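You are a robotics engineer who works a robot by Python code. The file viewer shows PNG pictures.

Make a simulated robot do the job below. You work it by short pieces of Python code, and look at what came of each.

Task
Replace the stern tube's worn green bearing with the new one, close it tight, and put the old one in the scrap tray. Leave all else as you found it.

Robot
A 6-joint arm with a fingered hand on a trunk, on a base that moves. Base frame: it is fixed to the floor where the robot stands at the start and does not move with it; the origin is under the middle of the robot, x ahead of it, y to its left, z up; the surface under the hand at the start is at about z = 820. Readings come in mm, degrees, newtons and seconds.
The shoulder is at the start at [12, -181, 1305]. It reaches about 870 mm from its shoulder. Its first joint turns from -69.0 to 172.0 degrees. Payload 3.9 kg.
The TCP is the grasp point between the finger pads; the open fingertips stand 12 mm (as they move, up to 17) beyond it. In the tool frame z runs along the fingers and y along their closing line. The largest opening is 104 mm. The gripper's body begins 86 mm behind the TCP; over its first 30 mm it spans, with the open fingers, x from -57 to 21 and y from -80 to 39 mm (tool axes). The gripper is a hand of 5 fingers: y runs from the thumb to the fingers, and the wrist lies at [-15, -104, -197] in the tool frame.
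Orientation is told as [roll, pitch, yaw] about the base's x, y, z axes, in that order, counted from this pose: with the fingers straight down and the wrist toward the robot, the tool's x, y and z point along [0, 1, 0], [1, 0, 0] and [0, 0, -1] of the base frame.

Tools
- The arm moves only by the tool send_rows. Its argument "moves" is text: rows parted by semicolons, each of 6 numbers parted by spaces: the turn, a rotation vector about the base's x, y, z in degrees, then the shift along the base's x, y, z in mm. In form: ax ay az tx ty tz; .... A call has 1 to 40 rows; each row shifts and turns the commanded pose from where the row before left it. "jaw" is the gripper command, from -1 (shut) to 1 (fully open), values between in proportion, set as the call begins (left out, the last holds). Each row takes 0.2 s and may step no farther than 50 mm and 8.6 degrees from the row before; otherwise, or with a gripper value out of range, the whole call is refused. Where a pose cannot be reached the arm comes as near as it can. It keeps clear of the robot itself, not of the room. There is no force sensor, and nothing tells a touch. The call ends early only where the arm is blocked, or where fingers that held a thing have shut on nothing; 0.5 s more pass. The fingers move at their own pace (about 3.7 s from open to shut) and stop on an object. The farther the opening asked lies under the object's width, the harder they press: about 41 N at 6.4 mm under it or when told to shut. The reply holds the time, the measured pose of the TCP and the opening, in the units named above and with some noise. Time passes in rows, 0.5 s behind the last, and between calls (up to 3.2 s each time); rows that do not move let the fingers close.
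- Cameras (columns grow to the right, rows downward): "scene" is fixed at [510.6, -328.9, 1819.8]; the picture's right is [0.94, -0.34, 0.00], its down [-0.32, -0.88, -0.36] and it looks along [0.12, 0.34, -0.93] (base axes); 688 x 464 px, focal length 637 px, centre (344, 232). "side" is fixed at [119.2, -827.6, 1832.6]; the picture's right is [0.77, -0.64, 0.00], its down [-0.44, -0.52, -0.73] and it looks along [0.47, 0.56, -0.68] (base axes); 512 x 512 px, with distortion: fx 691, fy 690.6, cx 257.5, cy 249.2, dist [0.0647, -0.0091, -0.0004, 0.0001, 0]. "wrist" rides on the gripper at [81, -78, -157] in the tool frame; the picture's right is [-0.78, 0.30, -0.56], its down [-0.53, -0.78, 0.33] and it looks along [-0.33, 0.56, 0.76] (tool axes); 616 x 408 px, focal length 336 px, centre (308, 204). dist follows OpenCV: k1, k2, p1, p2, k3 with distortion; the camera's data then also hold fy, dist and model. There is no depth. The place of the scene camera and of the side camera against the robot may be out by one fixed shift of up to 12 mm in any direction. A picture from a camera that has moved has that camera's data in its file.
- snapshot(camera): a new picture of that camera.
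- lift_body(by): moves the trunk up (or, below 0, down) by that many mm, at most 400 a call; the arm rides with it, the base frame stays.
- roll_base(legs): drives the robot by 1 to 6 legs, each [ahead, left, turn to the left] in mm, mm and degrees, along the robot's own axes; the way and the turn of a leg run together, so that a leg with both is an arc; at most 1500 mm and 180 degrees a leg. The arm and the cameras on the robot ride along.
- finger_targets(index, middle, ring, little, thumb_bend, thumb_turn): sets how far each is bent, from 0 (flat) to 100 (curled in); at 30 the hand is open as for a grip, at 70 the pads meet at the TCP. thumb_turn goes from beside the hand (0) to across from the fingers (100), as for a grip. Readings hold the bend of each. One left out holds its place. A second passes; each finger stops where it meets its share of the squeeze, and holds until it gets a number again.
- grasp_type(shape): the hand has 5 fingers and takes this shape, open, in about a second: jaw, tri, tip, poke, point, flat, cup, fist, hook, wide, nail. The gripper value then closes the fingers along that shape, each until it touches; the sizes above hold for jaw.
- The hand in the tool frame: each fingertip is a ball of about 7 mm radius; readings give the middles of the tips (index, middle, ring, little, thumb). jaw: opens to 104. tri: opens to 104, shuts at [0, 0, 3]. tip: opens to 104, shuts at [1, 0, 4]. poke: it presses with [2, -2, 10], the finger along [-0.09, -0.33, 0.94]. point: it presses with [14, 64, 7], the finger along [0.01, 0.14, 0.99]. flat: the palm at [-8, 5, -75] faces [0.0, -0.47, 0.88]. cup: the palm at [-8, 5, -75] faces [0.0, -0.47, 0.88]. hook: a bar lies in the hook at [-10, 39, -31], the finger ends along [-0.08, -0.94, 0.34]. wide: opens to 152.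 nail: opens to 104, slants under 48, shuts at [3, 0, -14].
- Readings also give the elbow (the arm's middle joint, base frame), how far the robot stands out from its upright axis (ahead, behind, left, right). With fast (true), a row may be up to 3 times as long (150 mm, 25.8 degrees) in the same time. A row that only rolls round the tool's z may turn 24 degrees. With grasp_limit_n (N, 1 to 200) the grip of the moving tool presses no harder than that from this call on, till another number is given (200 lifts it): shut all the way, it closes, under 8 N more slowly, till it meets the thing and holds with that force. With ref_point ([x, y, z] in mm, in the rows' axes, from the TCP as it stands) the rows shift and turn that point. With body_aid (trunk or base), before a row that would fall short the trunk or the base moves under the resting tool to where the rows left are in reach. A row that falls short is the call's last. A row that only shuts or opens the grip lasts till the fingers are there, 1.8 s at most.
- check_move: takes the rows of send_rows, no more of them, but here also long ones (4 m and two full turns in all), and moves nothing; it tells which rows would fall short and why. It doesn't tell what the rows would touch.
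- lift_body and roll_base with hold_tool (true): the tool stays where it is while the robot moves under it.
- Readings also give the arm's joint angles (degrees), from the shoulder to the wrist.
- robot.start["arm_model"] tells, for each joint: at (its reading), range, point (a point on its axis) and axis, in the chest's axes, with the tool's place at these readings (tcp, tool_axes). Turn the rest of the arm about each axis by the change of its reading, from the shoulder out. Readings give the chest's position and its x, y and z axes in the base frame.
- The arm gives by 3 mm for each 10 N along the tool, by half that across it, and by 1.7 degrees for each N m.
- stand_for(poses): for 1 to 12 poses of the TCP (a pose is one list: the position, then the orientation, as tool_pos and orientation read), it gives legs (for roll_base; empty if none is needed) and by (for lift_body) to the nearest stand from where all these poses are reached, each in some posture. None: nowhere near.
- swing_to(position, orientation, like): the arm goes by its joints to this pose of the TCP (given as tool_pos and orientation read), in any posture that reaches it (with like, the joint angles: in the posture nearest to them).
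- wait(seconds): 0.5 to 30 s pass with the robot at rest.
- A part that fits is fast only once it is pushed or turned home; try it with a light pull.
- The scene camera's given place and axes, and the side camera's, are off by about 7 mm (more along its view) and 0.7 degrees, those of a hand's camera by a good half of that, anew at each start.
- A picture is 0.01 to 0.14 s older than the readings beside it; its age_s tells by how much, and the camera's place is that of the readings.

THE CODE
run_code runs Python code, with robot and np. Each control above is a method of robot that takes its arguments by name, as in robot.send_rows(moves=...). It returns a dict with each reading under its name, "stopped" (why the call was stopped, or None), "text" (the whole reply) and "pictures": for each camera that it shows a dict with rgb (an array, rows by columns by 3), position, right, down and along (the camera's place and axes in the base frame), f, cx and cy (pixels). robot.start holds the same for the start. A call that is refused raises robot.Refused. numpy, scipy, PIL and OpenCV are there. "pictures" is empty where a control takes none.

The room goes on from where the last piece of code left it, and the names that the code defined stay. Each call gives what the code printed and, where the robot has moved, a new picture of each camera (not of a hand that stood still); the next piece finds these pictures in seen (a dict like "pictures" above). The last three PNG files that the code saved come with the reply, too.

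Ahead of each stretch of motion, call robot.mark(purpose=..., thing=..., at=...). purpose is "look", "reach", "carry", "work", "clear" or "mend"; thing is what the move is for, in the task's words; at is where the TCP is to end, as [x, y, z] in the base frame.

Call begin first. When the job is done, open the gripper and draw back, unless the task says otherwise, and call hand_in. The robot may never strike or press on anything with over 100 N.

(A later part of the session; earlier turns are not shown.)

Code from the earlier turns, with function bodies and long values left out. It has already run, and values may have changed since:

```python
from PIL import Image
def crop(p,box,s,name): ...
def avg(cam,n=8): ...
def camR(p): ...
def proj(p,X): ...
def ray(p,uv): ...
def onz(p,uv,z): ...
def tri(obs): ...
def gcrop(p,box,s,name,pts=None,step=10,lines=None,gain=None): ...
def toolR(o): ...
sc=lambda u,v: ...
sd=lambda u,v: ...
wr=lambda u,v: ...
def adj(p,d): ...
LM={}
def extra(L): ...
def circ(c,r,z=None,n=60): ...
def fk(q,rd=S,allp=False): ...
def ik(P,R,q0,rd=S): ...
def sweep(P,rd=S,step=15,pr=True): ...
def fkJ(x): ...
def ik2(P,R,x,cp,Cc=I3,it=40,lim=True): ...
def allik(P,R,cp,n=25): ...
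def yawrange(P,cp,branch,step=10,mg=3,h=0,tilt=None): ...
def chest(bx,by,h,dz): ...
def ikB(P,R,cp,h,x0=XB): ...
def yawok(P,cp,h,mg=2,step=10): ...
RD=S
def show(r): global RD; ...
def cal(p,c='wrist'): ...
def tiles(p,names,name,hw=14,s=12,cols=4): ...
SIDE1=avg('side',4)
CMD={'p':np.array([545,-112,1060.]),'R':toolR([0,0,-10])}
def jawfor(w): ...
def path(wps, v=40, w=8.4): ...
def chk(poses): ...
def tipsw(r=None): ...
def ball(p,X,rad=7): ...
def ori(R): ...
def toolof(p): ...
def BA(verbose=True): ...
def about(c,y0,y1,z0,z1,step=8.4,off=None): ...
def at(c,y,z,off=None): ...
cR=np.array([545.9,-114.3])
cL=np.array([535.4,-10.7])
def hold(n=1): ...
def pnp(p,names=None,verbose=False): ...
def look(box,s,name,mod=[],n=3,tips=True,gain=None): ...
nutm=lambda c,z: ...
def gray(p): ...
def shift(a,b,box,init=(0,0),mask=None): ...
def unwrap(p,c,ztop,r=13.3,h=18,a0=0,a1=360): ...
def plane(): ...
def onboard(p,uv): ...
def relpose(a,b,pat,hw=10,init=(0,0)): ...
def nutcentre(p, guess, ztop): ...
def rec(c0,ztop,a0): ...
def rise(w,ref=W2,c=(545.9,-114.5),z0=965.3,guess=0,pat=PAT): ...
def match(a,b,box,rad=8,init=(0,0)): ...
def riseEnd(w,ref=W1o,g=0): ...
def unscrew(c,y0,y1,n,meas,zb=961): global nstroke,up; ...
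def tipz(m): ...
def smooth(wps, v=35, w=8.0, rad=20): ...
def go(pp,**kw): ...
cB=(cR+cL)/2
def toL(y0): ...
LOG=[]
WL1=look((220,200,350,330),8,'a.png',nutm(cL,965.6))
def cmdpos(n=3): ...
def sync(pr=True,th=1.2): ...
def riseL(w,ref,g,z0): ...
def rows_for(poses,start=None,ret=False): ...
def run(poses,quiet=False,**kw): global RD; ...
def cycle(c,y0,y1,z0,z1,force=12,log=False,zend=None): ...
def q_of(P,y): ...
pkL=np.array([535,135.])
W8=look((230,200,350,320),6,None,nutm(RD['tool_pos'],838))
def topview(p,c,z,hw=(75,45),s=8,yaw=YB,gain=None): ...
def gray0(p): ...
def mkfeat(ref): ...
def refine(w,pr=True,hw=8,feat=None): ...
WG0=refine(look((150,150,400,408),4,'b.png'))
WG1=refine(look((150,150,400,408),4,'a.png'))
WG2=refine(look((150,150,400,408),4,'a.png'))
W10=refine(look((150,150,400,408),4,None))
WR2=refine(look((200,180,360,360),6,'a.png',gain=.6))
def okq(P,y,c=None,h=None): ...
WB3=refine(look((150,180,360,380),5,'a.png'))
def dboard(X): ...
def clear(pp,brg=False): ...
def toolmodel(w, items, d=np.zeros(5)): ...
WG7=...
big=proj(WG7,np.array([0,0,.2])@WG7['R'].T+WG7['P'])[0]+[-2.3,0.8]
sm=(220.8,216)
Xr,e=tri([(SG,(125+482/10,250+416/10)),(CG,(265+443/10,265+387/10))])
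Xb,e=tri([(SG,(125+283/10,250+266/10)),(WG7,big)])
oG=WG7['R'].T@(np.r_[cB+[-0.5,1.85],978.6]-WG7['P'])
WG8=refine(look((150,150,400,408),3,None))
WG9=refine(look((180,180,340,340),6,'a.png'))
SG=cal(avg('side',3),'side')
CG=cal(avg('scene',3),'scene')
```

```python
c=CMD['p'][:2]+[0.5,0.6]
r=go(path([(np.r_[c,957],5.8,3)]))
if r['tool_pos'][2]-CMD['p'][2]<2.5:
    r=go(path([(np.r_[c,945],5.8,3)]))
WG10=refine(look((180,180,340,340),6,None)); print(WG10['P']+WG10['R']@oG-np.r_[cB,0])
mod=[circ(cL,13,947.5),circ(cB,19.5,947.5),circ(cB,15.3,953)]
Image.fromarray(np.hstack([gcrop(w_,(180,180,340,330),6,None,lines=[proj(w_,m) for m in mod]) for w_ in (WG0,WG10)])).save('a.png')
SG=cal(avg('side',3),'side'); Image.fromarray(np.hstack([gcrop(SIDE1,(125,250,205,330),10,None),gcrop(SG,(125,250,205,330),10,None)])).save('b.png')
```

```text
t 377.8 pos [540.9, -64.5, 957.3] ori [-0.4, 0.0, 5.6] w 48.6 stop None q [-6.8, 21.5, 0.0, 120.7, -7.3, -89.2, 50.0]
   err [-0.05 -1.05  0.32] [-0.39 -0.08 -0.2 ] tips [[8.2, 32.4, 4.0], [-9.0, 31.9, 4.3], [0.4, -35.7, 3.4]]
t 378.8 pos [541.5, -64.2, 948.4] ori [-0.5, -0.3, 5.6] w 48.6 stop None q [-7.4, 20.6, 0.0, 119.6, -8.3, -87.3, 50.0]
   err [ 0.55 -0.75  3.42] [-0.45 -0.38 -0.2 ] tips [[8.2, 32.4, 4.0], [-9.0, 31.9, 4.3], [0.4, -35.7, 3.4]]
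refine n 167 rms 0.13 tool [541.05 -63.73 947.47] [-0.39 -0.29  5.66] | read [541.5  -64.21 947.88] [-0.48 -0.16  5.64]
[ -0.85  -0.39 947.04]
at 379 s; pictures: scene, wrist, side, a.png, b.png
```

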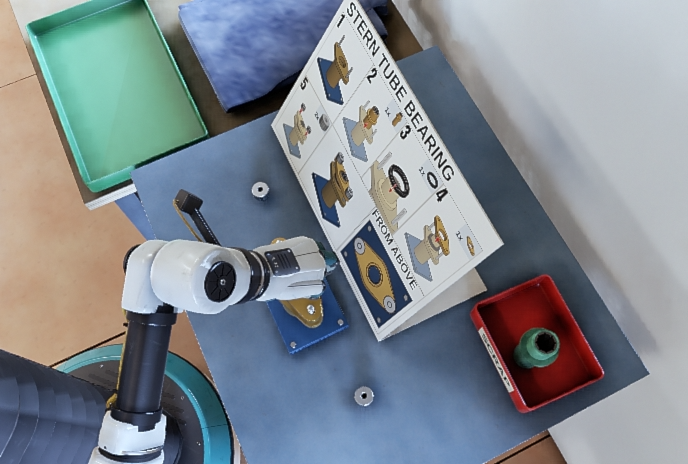

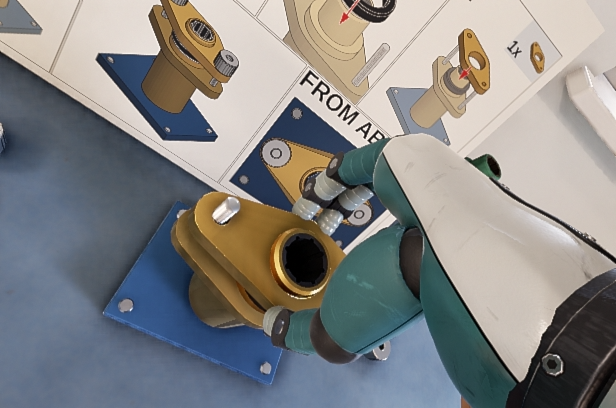

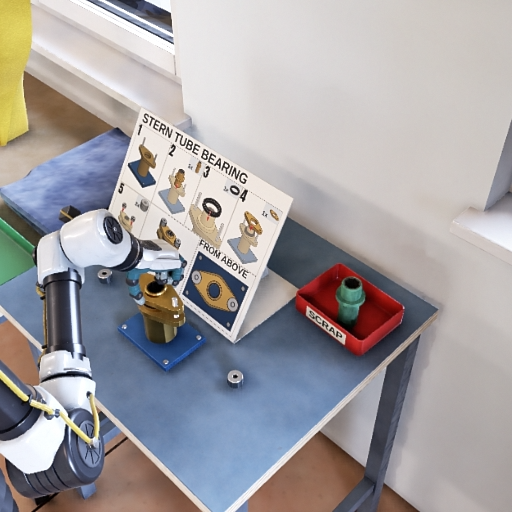

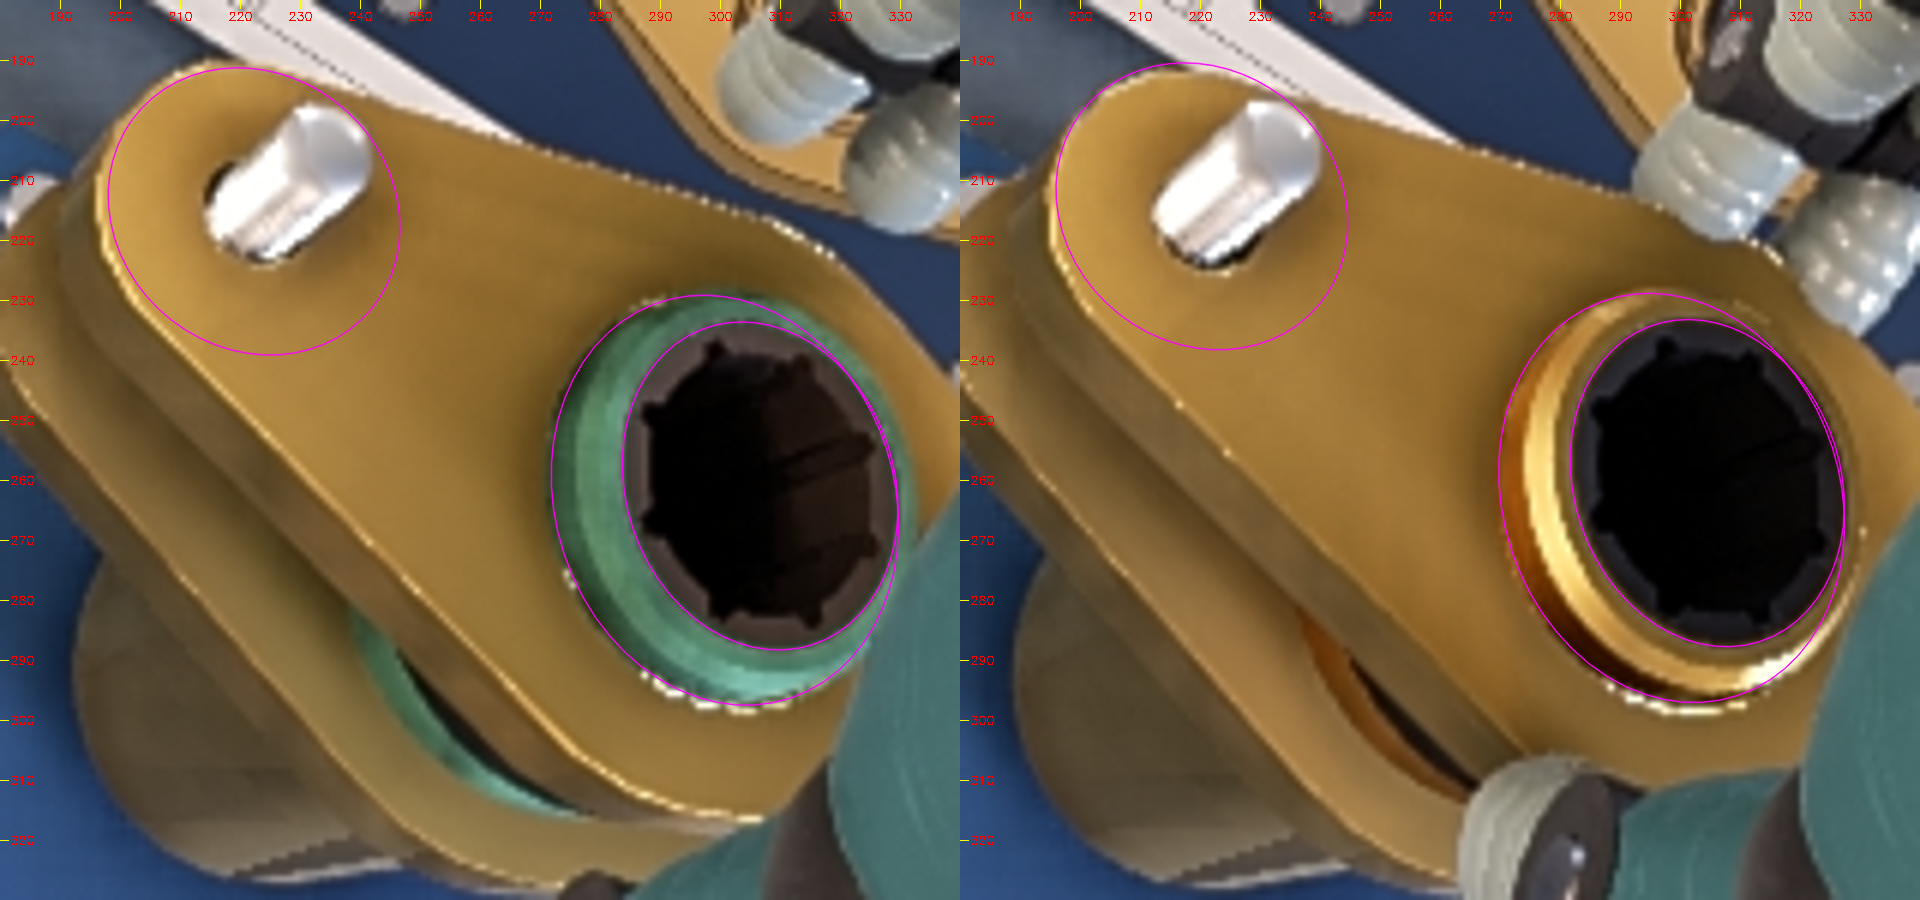

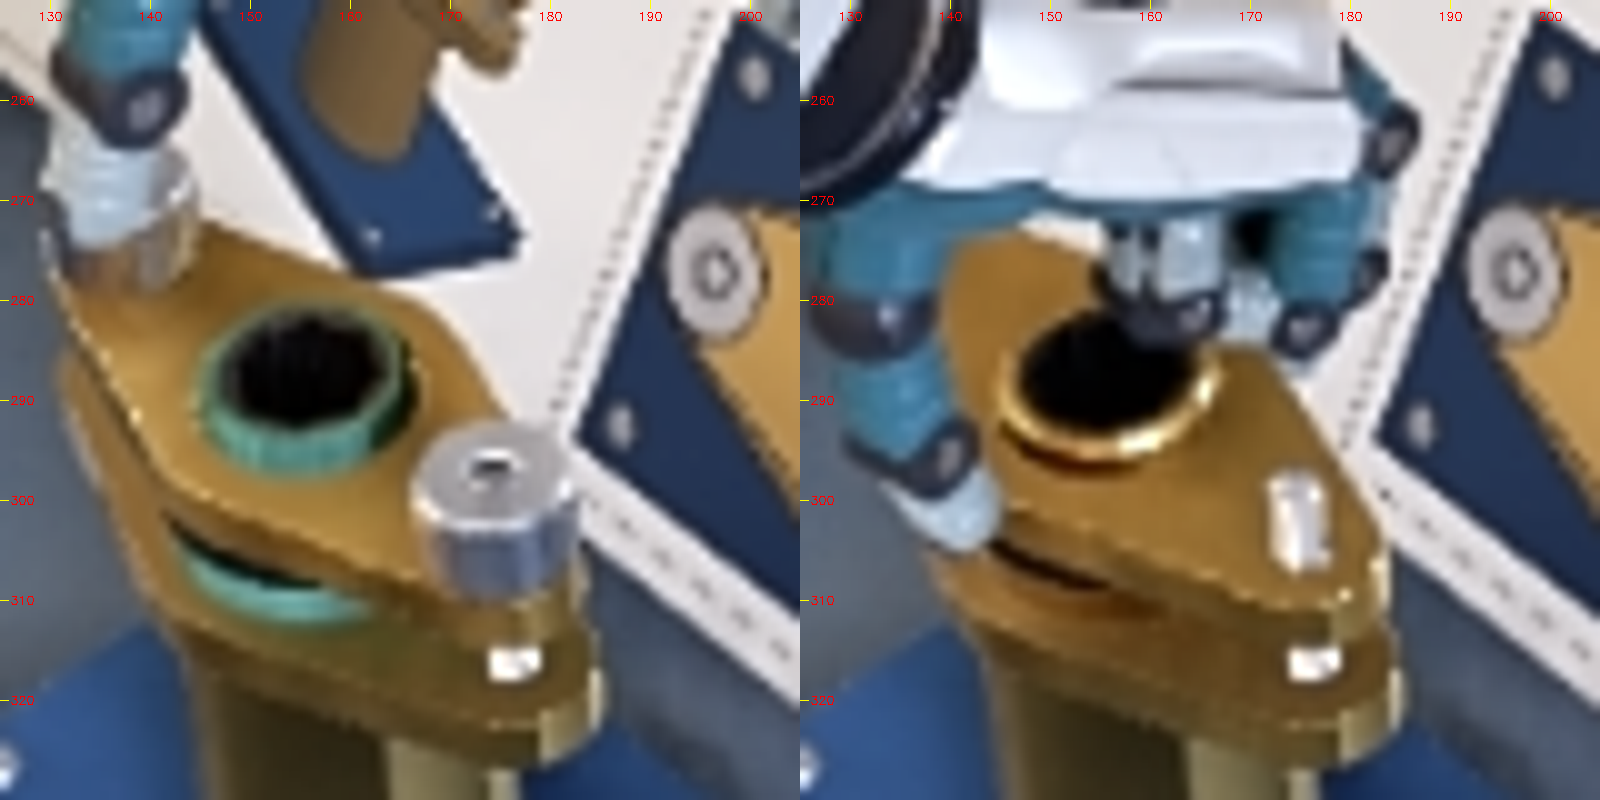

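```python
robot.mark(purpose='clear',thing='gland plate',at=[541,-63,985])
pp=path([(np.r_[c,947.5],5.8)]); r=go(pp*2,jaw=jawfor(72))
r=go(path([(np.r_[c,975],5.8,14)]),quiet=True)
robot.mark(purpose='reach',thing='left gland nut',at=[535,135,834])
CMD['R']=toolR([-0.3,0,5.6])
r=go(smooth([([541,-55,1002],18,16),([537,40,1000],75),([535,125,970],112),(np.r_[pkL,915],120),(np.r_[pkL,860],120,25),(np.r_[pkL+[0.3,-0.3],834],120,7)],rad=25,v=32,w=8.3),jaw=jawfor(40))
w=look((230,200,350,320),6,None); Image.fromarray(np.hstack([W8['im'],w['im']])).save('a.png'); print(match(W8,w,(280,240,328,290)))
```

```text
t 379.7 pos [539.9, -64.4, 948.4] ori [-0.4, 0.0, 5.7] w 72.2 stop None q [-7.4, 20.9, 0.0, 119.8, -7.9, -87.7, 50.1]
   err [-1.05 -0.95  0.92] [-0.38 -0.08 -0.1 ] tips [[8.9, 44.2, 3.3], [-8.7, 42.7, 3.6], [-0.5, -45.2, 2.8]]
t 386.0 pos [535.4, 135.2, 833.5] ori [0.2, -0.3, 119.9] w 40.1 stop None q [31.9, 12.9, 0.0, 59.0, 47.2, -83.2, -78.3]
   err [ 0.05  0.55 -0.48] [ 0.12  0.3  -0.1 ] tips [[7.8, 27.3, 4.3], [-9.6, 27.0, 3.9], [-0.1, -28.1, 3.2]]
(array([ 1.87, -0.83], dtype=float32), 0.976)
at 386 s; pictures: scene, wrist, side, a.png
```

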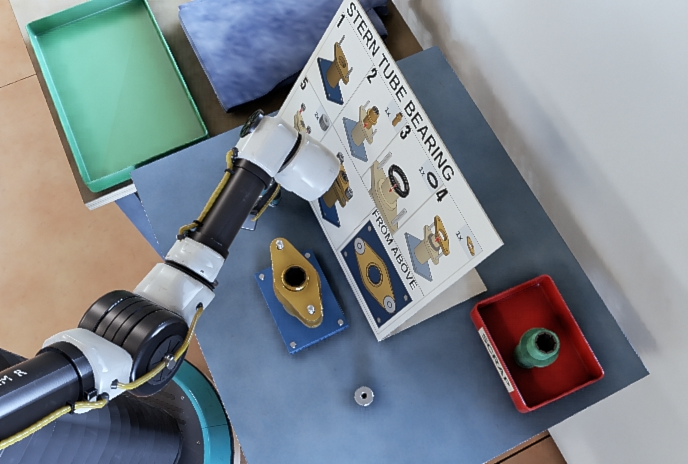

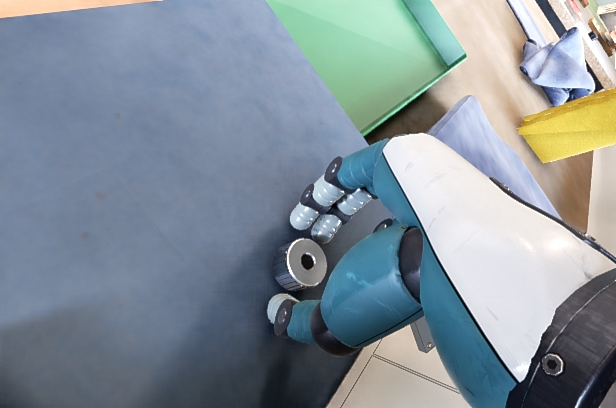

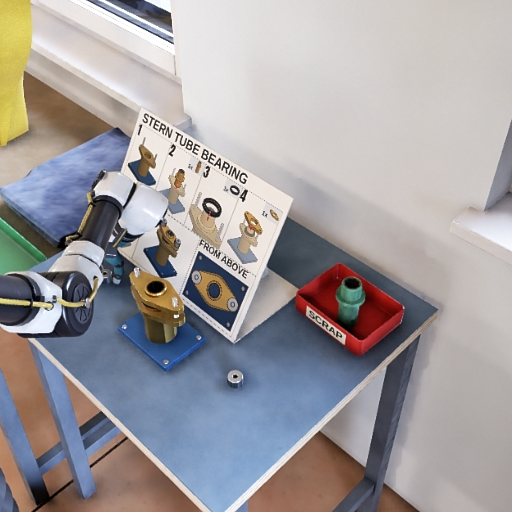

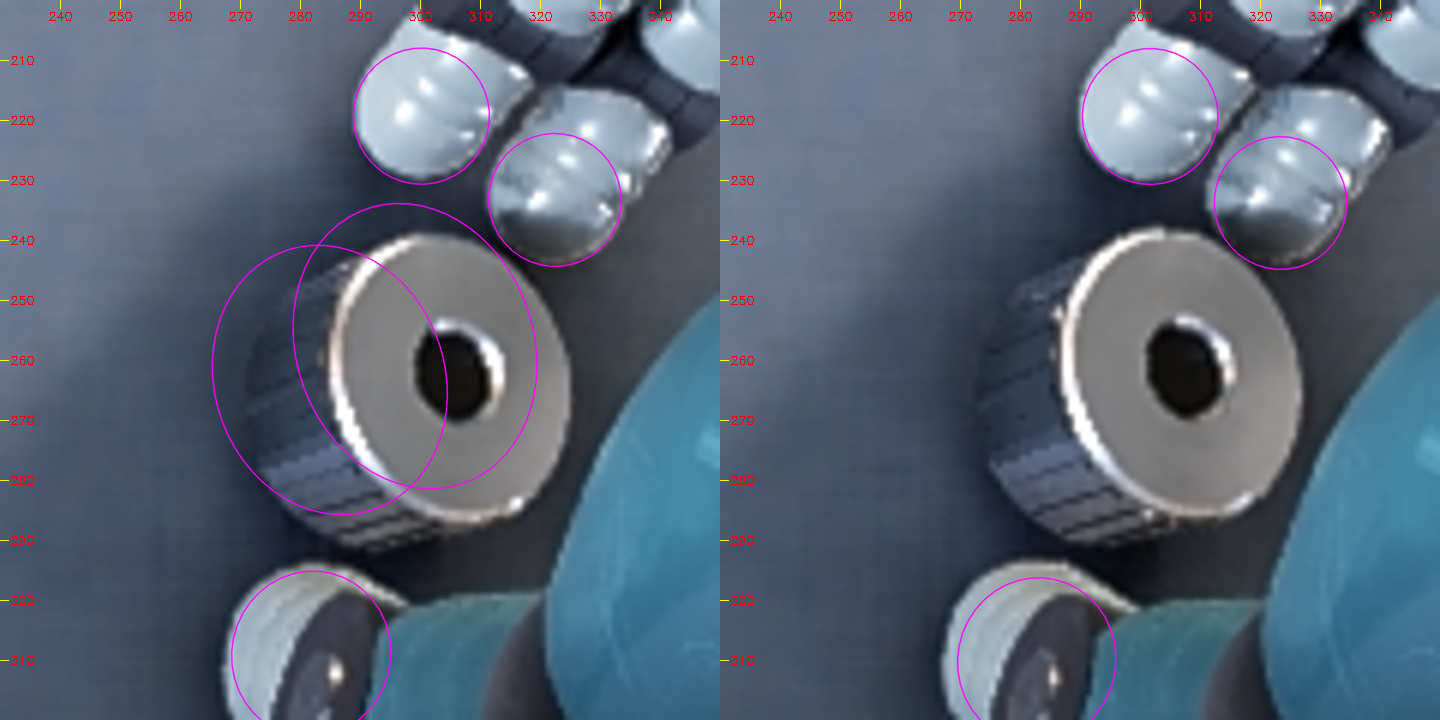

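```python
r=go(hold(1),jaw=-1,grasp_limit_n=12)
WM0=look((230,200,350,320),6,None)
robot.mark(purpose='carry',thing='left gland nut onto its stud',at=[535,-11,965])
r=go(smooth([(np.r_[pkL,858],120,10),(np.r_[pkL,925],120,28),([535,105,992],126),(np.r_[cL,1002],136),(np.r_[cL,980],140,6)],rad=20,v=32))
WM1=refine(look((230,200,350,320),6,None)); print(match(WM0,WM1,(284,245,322,280)))
mod=[circ(cR,4,963),circ(cB,15.3,953)]+[circ(LM[k],4) for k in('boltNR','boltFR','boltFL','boltNL')]+[circ(cL,4.8,WM1['P'][2]+4.8),circ(cL,13,WM1['P'][2]+4)]
gcrop(WM1,(20,210,350,408),5,'a.png',lines=[proj(WM1,m) for m in mod])
```

```text
t 387.5 pos [535.8, 135.1, 833.5] ori [0.2, -0.3, 119.9] w 20.8 stop None q [31.9, 12.9, 0.0, 58.9, 47.2, -83.2, -78.3]
   err [ 0.45  0.45 -0.48] [ 0.12  0.3  -0.1 ] tips [[8.9, 15.0, 4.1], [-7.7, 16.4, 3.4], [-0.3, -19.6, 3.3]]
t 390.7 pos [535.6, -11.3, 981.2] ori [0.0, -0.4, 139.9] w 20.3 stop None q [18.7, 39.8, 0.0, 95.5, 80.0, -105.8, -72.9]
   err [ 0.15 -0.55  1.22] [ 0.22  0.27 -0.1 ] tips [[8.9, 15.0, 4.1], [-8.1, 15.9, 4.3], [1.2, -18.6, 3.0]]
refine: too few 1
(array([ 0.35, -1.15], dtype=float32), 0.688)
at 391 s; pictures: scene, wrist, side, a.png
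```

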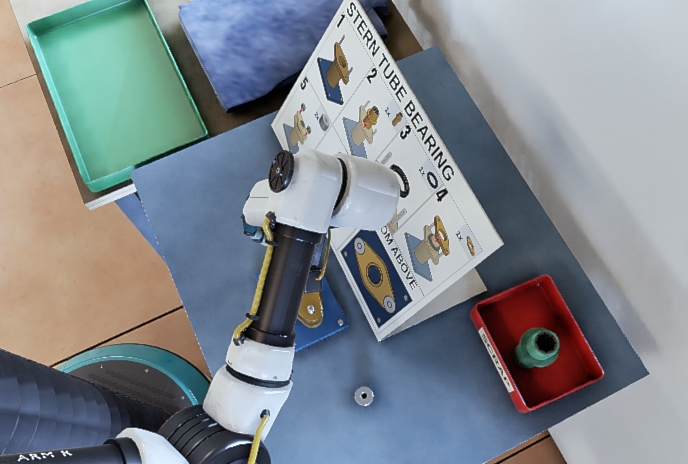

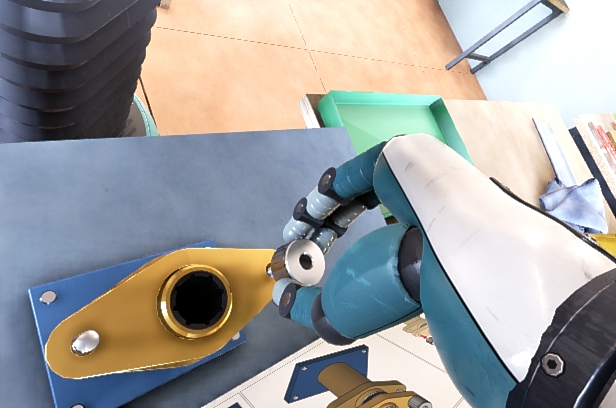

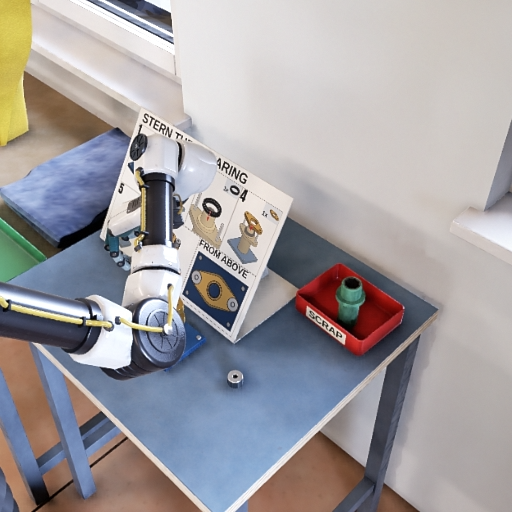

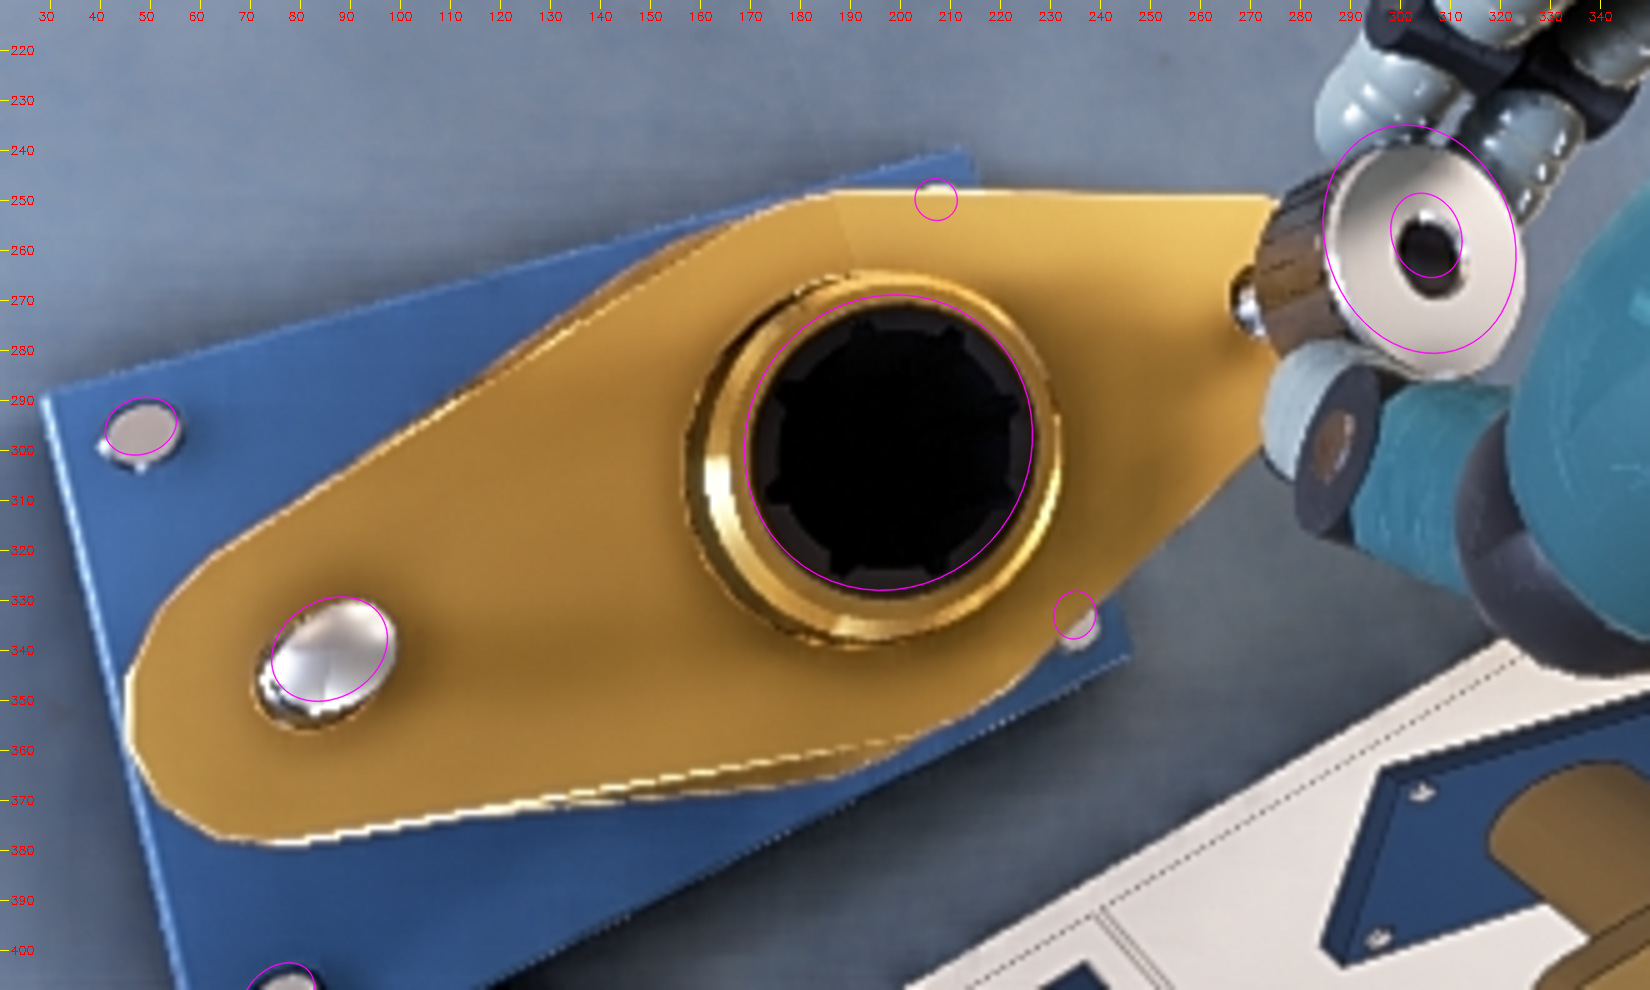

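```python
c=CMD['p'][:2]+[-1.1,0.1]
r=go(path([(np.r_[c,977],140,3),(np.r_[c,970],140,2)]))
WM2=look((230,200,350,320),6,None); print(match(WM1,WM2,(284,245,322,280)))
mod=[circ(cR,4,963),circ(cB,15.3,953)]+[circ(LM[k],4) for k in('boltNR','boltFR','boltFL','boltNL')]+[circ(cL,4.8,WM2['P'][2]+4.8),circ(cL,13,WM2['P'][2]+4)]
gcrop(WM2,(20,210,350,408),5,'a.png',lines=[proj(WM2,m) for m in mod]); print(WM2['P'])
```

```text
t 392.2 pos [535.5, -11.7, 969.8] ori [0.0, -0.4, 139.9] w 20.3 stop None q [18.0, 38.8, 0.0, 94.9, 78.7, -105.3, -74.0]
   err [ 1.15 -1.05 -0.18] [ 0.22  0.27 -0.1 ] tips [[8.9, 15.0, 4.1], [-8.1, 15.9, 4.3], [-0.2, -18.9, 2.9]]
(array([ 0.52, -0.09], dtype=float32), 0.989)
[534.51  -9.06 969.11]
at 392 s; pictures: scene, wrist, side, a.png
```

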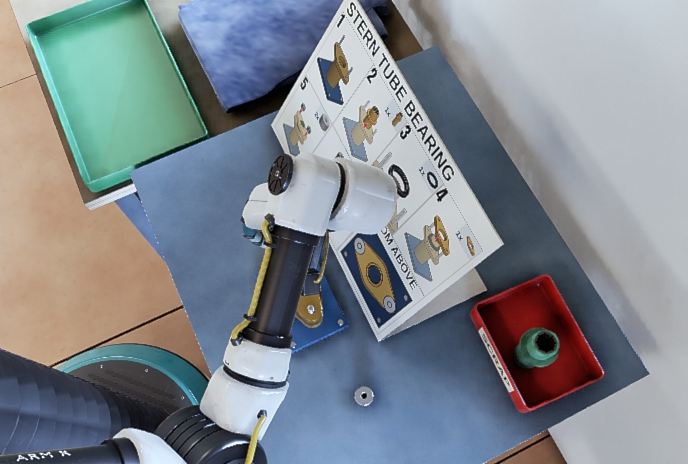

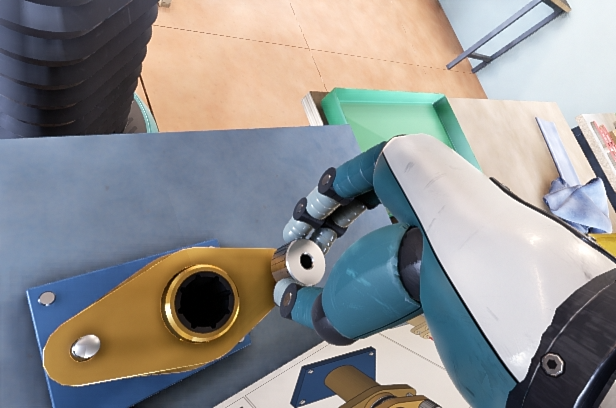

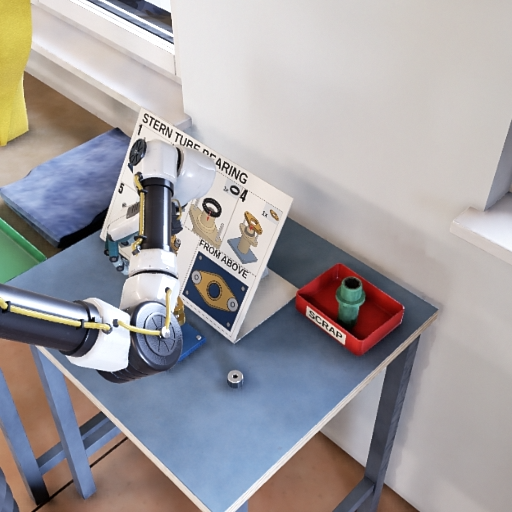

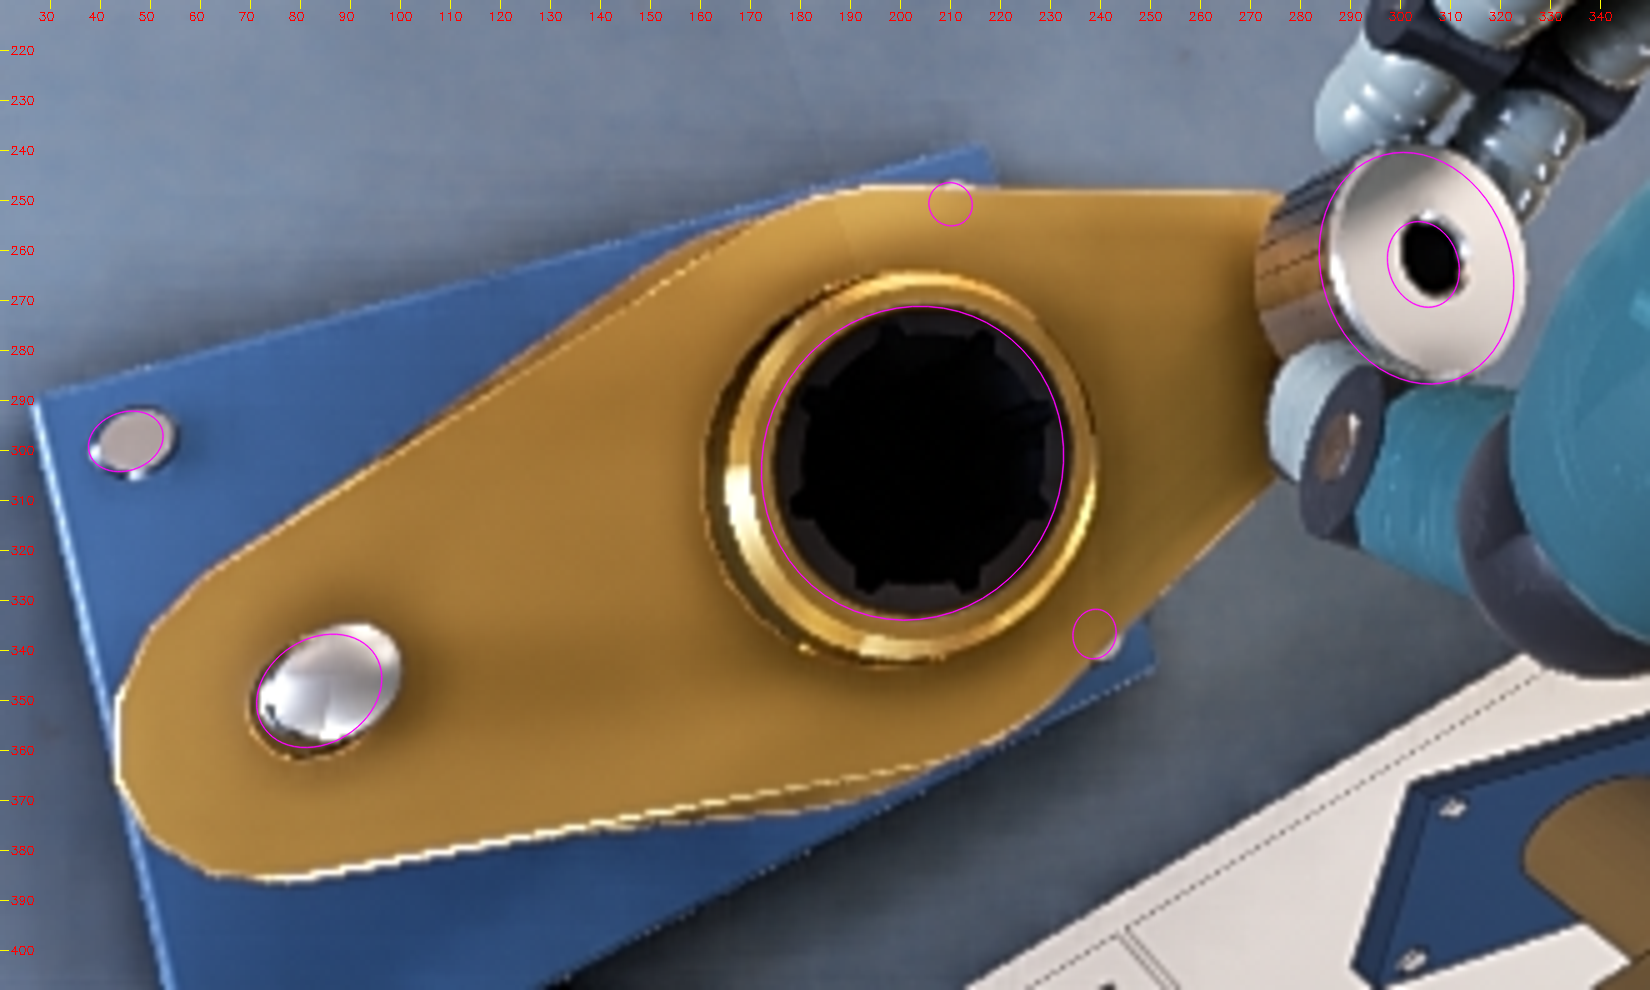

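```python
from scipy.ndimage import map_coordinates as mc
def nutz(w,c,zg,pr=False):
    # height of the nut's top, from its top rim's near arc and bottom edge being shifted along the axis; template: the seated left nut
    box=(283,248,297,272); ref=NREF; uv=np.array([290,260.]); X=onz(ref,uv,965.3)-np.r_[cL,965.3]; X=w['R']@ref['R'].T@X+np.r_[c,zg]
    a=proj(w,X)[0]; d=proj(w,X+[0,0,1])[0]-a
    s,cc=match(ref,w,(280,244,326,278),rad=6,init=a-uv); e=uv+s-a
    return round(float(zg+e@d/(d@d)-965.3),2),round(float(d[0]*e[1]-d[1]*e[0]),2),cc
NREF=refine(LOG[0])
robot.mark(purpose='work',thing='left gland nut (screw on)',at=[535,-11,961])
r=go(path([(np.r_[cL+[-0.6,0],964],140,2)])+about(cL,140,-40,964,963.2,step=8.45))
WM3=refine(look((230,200,350,320),6,None))
Image.fromarray(np.hstack([gcrop(w_,(240,215,345,310),8,None,lines=[proj(w_,m) for m in [circ(cL,4.8,965.3+u_),circ(cL,13,964.5+u_),circ(cL,13,947.5)]]) for w_,u_ in((NREF,0),(WM3,4.5))])).save('a.png'); print(nutz(WM3,cL,969.8))
```

```text
refine n 189 rms 0.14 tool [534.73  -9.66 960.05] [ 0.18  0.43 -4.94] | read [535.46 -10.26 959.52] [ 0.15  0.47 -4.9 ]
t 397.6 pos [536.1, -11.1, 965.0] ori [0.3, -0.2, -40.2] w 19.6 stop None q [14.2, 0.3, 0.0, 98.9, -39.3, -108.0, 75.9]
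   err [ 0.65 -0.35  1.82] [ 0.13 -0.31 -0.2 ] tips [[8.9, 15.0, 4.1], [-8.4, 15.9, 2.8], [1.2, -19.0, 3.0]]
refine n 157 rms 0.21 tool [536.   -11.2  964.83] [  0.13  -0.29 -40.09] | read [535.67 -12.37 964.14] [  0.31  -0.16 -40.08]
(5.12, -1.13, 0.522)
at 398 s; pictures: scene, wrist, side, a.png
```

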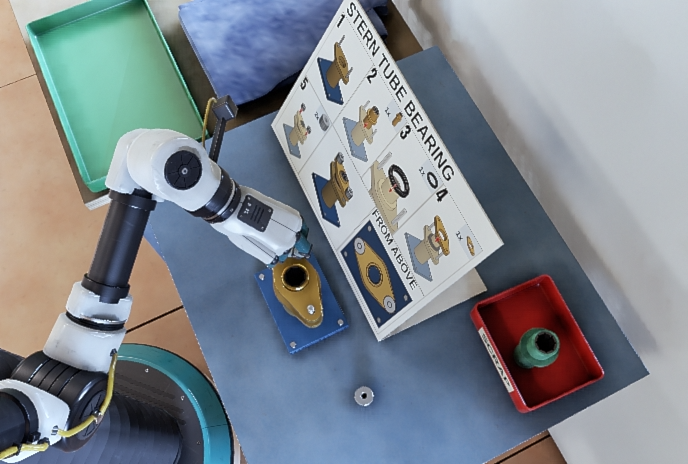

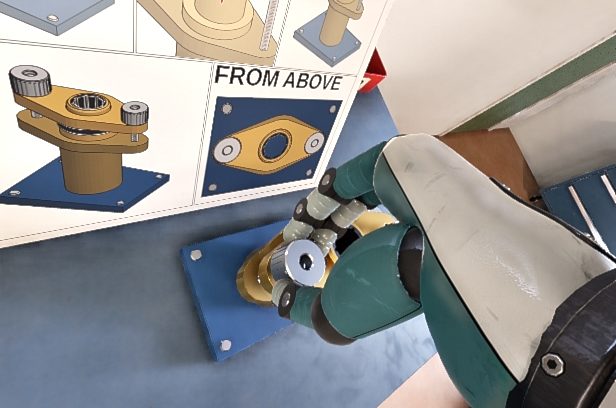

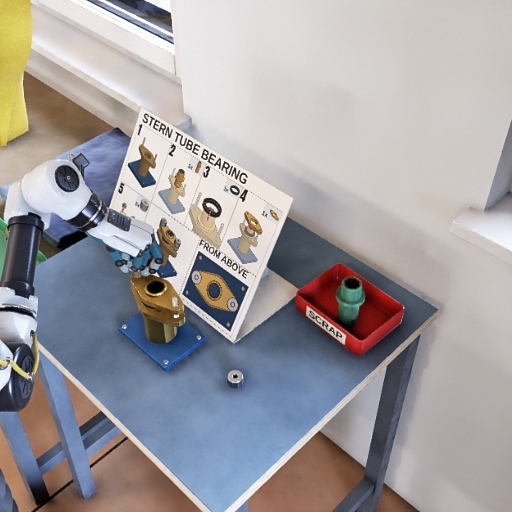

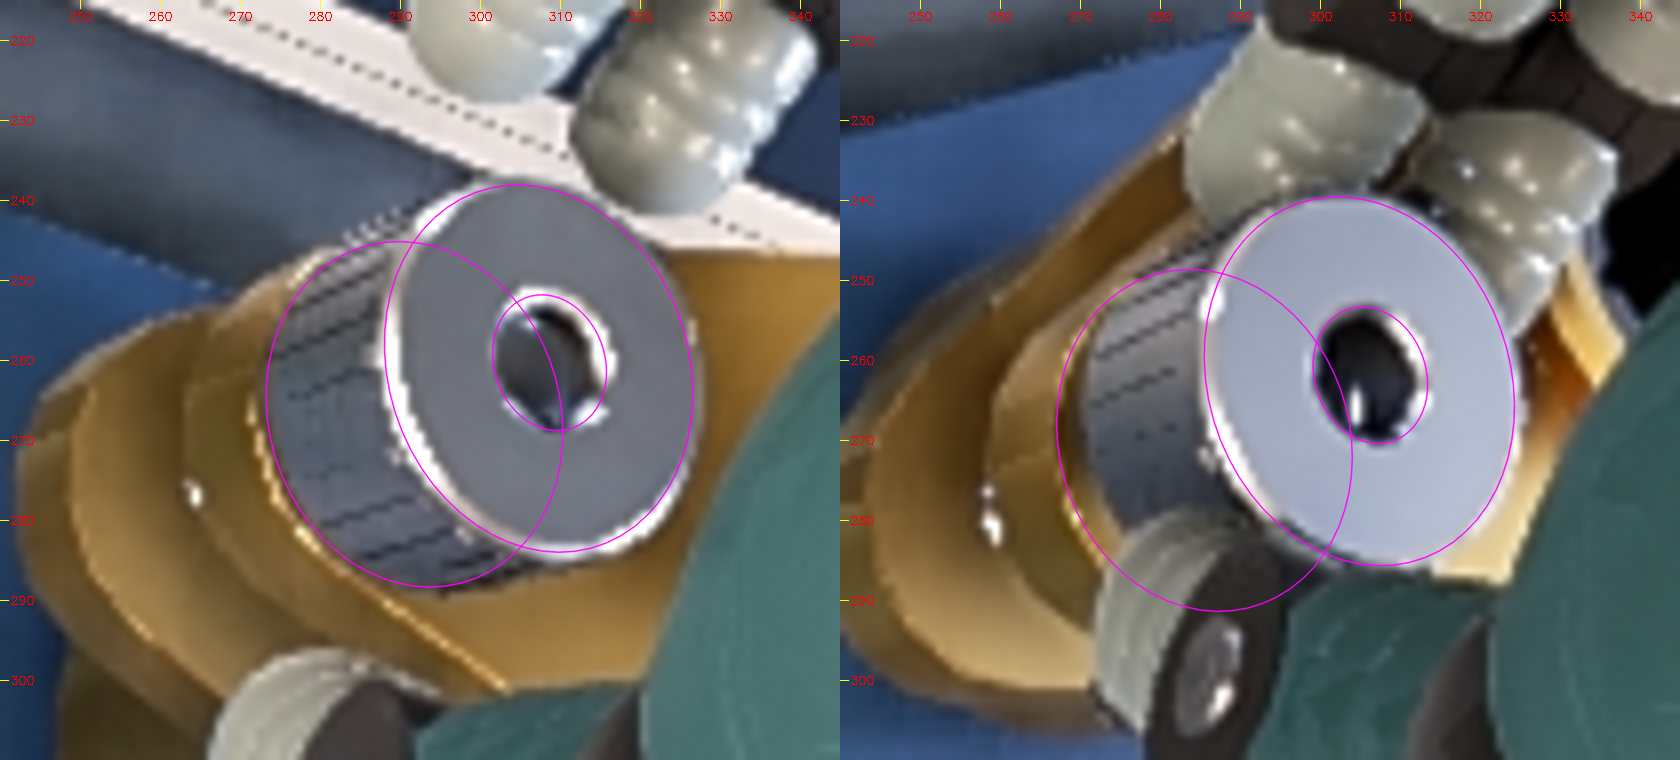

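```python
def nutdz(w,ref,c,zref,zg):
    uv=np.array([305,261.]); X=onz(ref,uv,zref); X[2]=zg
    a=proj(w,X)[0]; d=proj(w,X+[0,0,1])[0]-a
    s,cc=match(ref,w,(279,247,298,278),rad=6,init=a-uv); e=uv+s-a
    return round(float(zg+e@d/(d@d)-965.3),2),round(float(d[0]*e[1]-d[1]*e[0]),2),cc
up=4.4; ims=[]
for i in range(6):
    r=cycle(cL,145,-40,960.8+up,960.8+up-1.2); up-=0.64
    w=refine(look((230,210,340,310),5,None,tips=False,n=2),pr=False); ims.append(w['im'])
    m=nutdz(w,WM3,cL,969.7,965.3+up); print('exp',round(up,2),'meas',m,'err',np.array(r['tool_pos'])-CMD['p'],ori(w['R']),r['grip_width'],r['fingertips'][4])
    if m[0]>up+1.0 or r['fingertips'][4][0]<-4: break
Image.fromarray(np.hstack(ims[-3:])).save('d.png')
```

```text
exp 3.76 meas (3.94, 0.2, 0.989) err [-0.35 -0.15  0.22] [ -0.     0.   -40.25] 20.9 [-1.3, -17.5, 3.4]
exp 3.12 meas (3.3, 0.16, 0.989) err [-1.25  0.55 -0.18] [  0.02  -0.   -39.95] 19.3 [-0.9, -19.2, 3.3]
exp 2.48 meas (2.45, 0.06, 0.99) err [ 0.05 -0.15  0.22] [ -0.05  -0.23 -39.95] 18.8 [-1.3, -18.9, 3.1]
exp 1.84 meas (2.04, -0.12, 0.987) err [ 0.05 -1.55  0.12] [ -0.07  -0.21 -39.79] 19.3 [-0.3, -18.7, 3.1]
exp 1.2 meas (1.37, -0.09, 0.986) err [-0.65 -0.45  0.92] [ -0.26  -0.27 -40.02] 19.3 [0.0, -19.5, 2.4]
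exp 0.56 meas (0.68, -0.4, 0.984) err [-0.75 -1.45  1.32] [ -0.07  -0.22 -40.13] 21.3 [0.4, -19.6, 2.9]
at 474 s; pictures: scene, wrist, side, d.png
```

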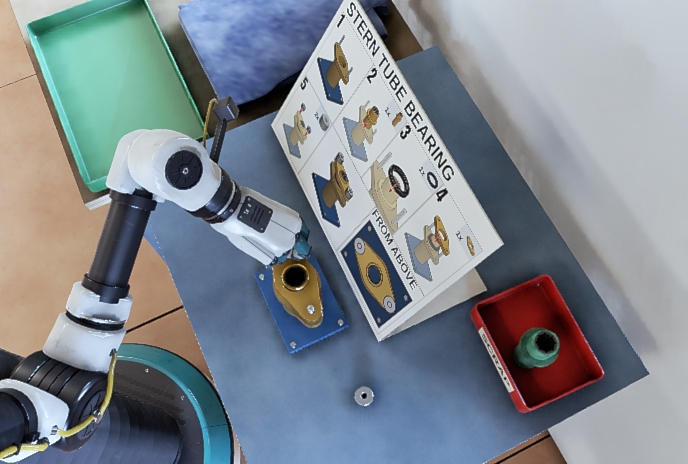

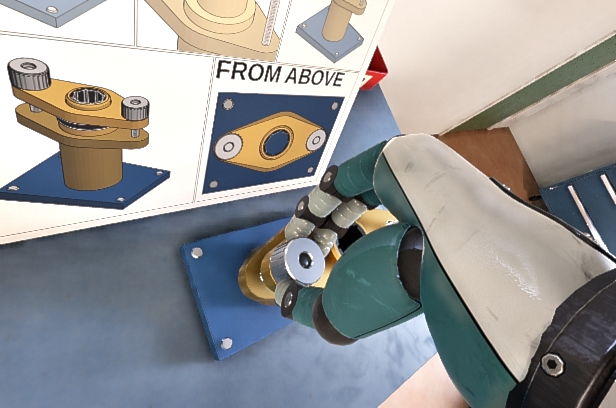

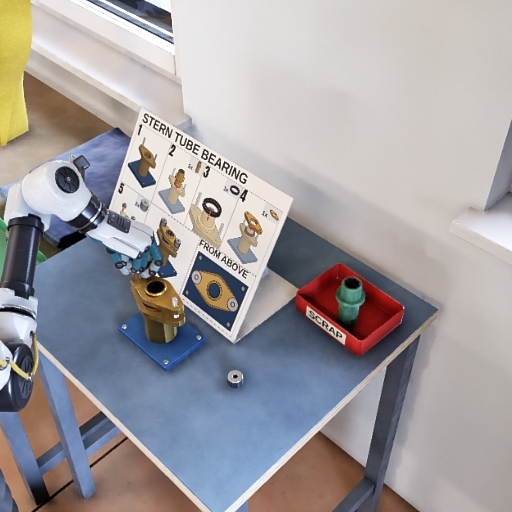

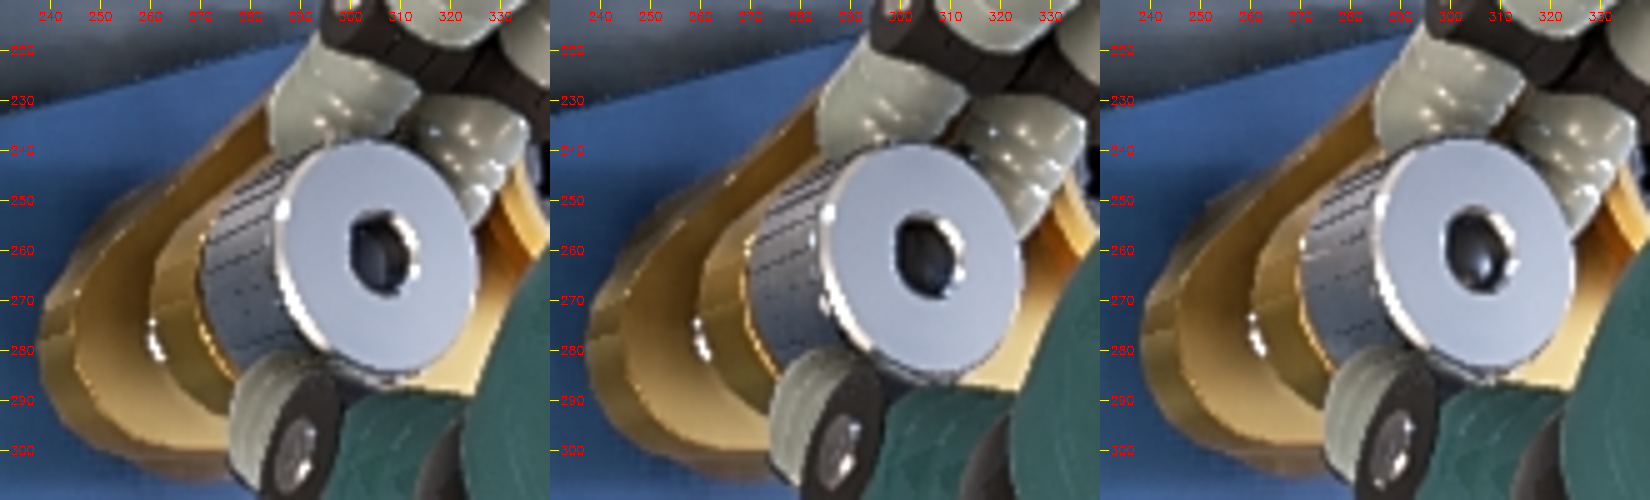

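```python
def phase(w,c,ztop,y):
    # knurl phase (deg, base frame) from the dark lines on the side that faces the camera
    aa,zz=np.meshgrid(np.arange(y+82,y+118,0.25),np.arange(ztop-14,ztop-3.5,0.5))
    X=np.stack([c[0]+13.2*np.cos(np.radians(aa)),c[1]+13.2*np.sin(np.radians(aa)),zz],-1); m=proj(w,X.reshape(-1,3))-.5
    v=mc(gray0(w),[m[:,1],m[:,0]],order=3).reshape(aa.shape).mean(0); a=aa[0]
    B=np.c_[np.ones_like(a),a-a.mean(),(a-a.mean())**2,np.cos(a*2*np.pi/15.5),np.sin(a*2*np.pi/15.5)]; k=np.linalg.lstsq(B,v,rcond=None)[0]
    return v-B[:,:3]@k[:3]
r=cycle(cL,145,20,961.2,960.5); y=20; LOG2=[]
def st(c):
    w=refine(look((230,210,340,310),5,None,tips=False,n=2),pr=False); LOG2.append(w)
    print('yaw',y,'vis',w['P'],ori(w['R']),'read',RD['orientation'],'w',RD['grip_width'],[RD['fingertips'][k] for k in(0,1,4)]); return w
w=st(cL)
while y>-40 and RD['fingertips'][4][0]>-3.5:
    r=go(about(cL,y,y-30,960.5,960.5),quiet=True); y-=30; w=st(cL)
Image.fromarray(np.hstack([gcrop(w,(260,225,335,310),8,None,gain=0.7) for w in LOG2[-3:]])).save('b.png')
```

```text
yaw 20 vis [535.69 -11.65 959.99] [ 0.44 -0.28 20.24] read [0.4, -0.3, 20.1] w 20.7 [[8.9, 16.0, 3.5], [-8.9, 16.1, 2.9], [0.6, -19.1, 2.7]]
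yaw -10 vis [535.49 -11.12 960.65] [-0.09  0.09 -9.85] read [0.0, 0.0, -9.9] w 20.6 [[8.9, 16.0, 3.5], [-7.9, 16.3, 4.5], [-1.0, -19.3, 2.1]]
yaw -40 vis [535.05 -11.48 960.67] [  0.1    0.12 -39.75] read [0.3, -0.1, -39.8] w 19.7 [[9.4, 15.3, 3.5], [-7.9, 16.3, 4.5], [-3.5, -17.8, 3.0]]
at 489 s; pictures: scene, wrist, side, b.png
```

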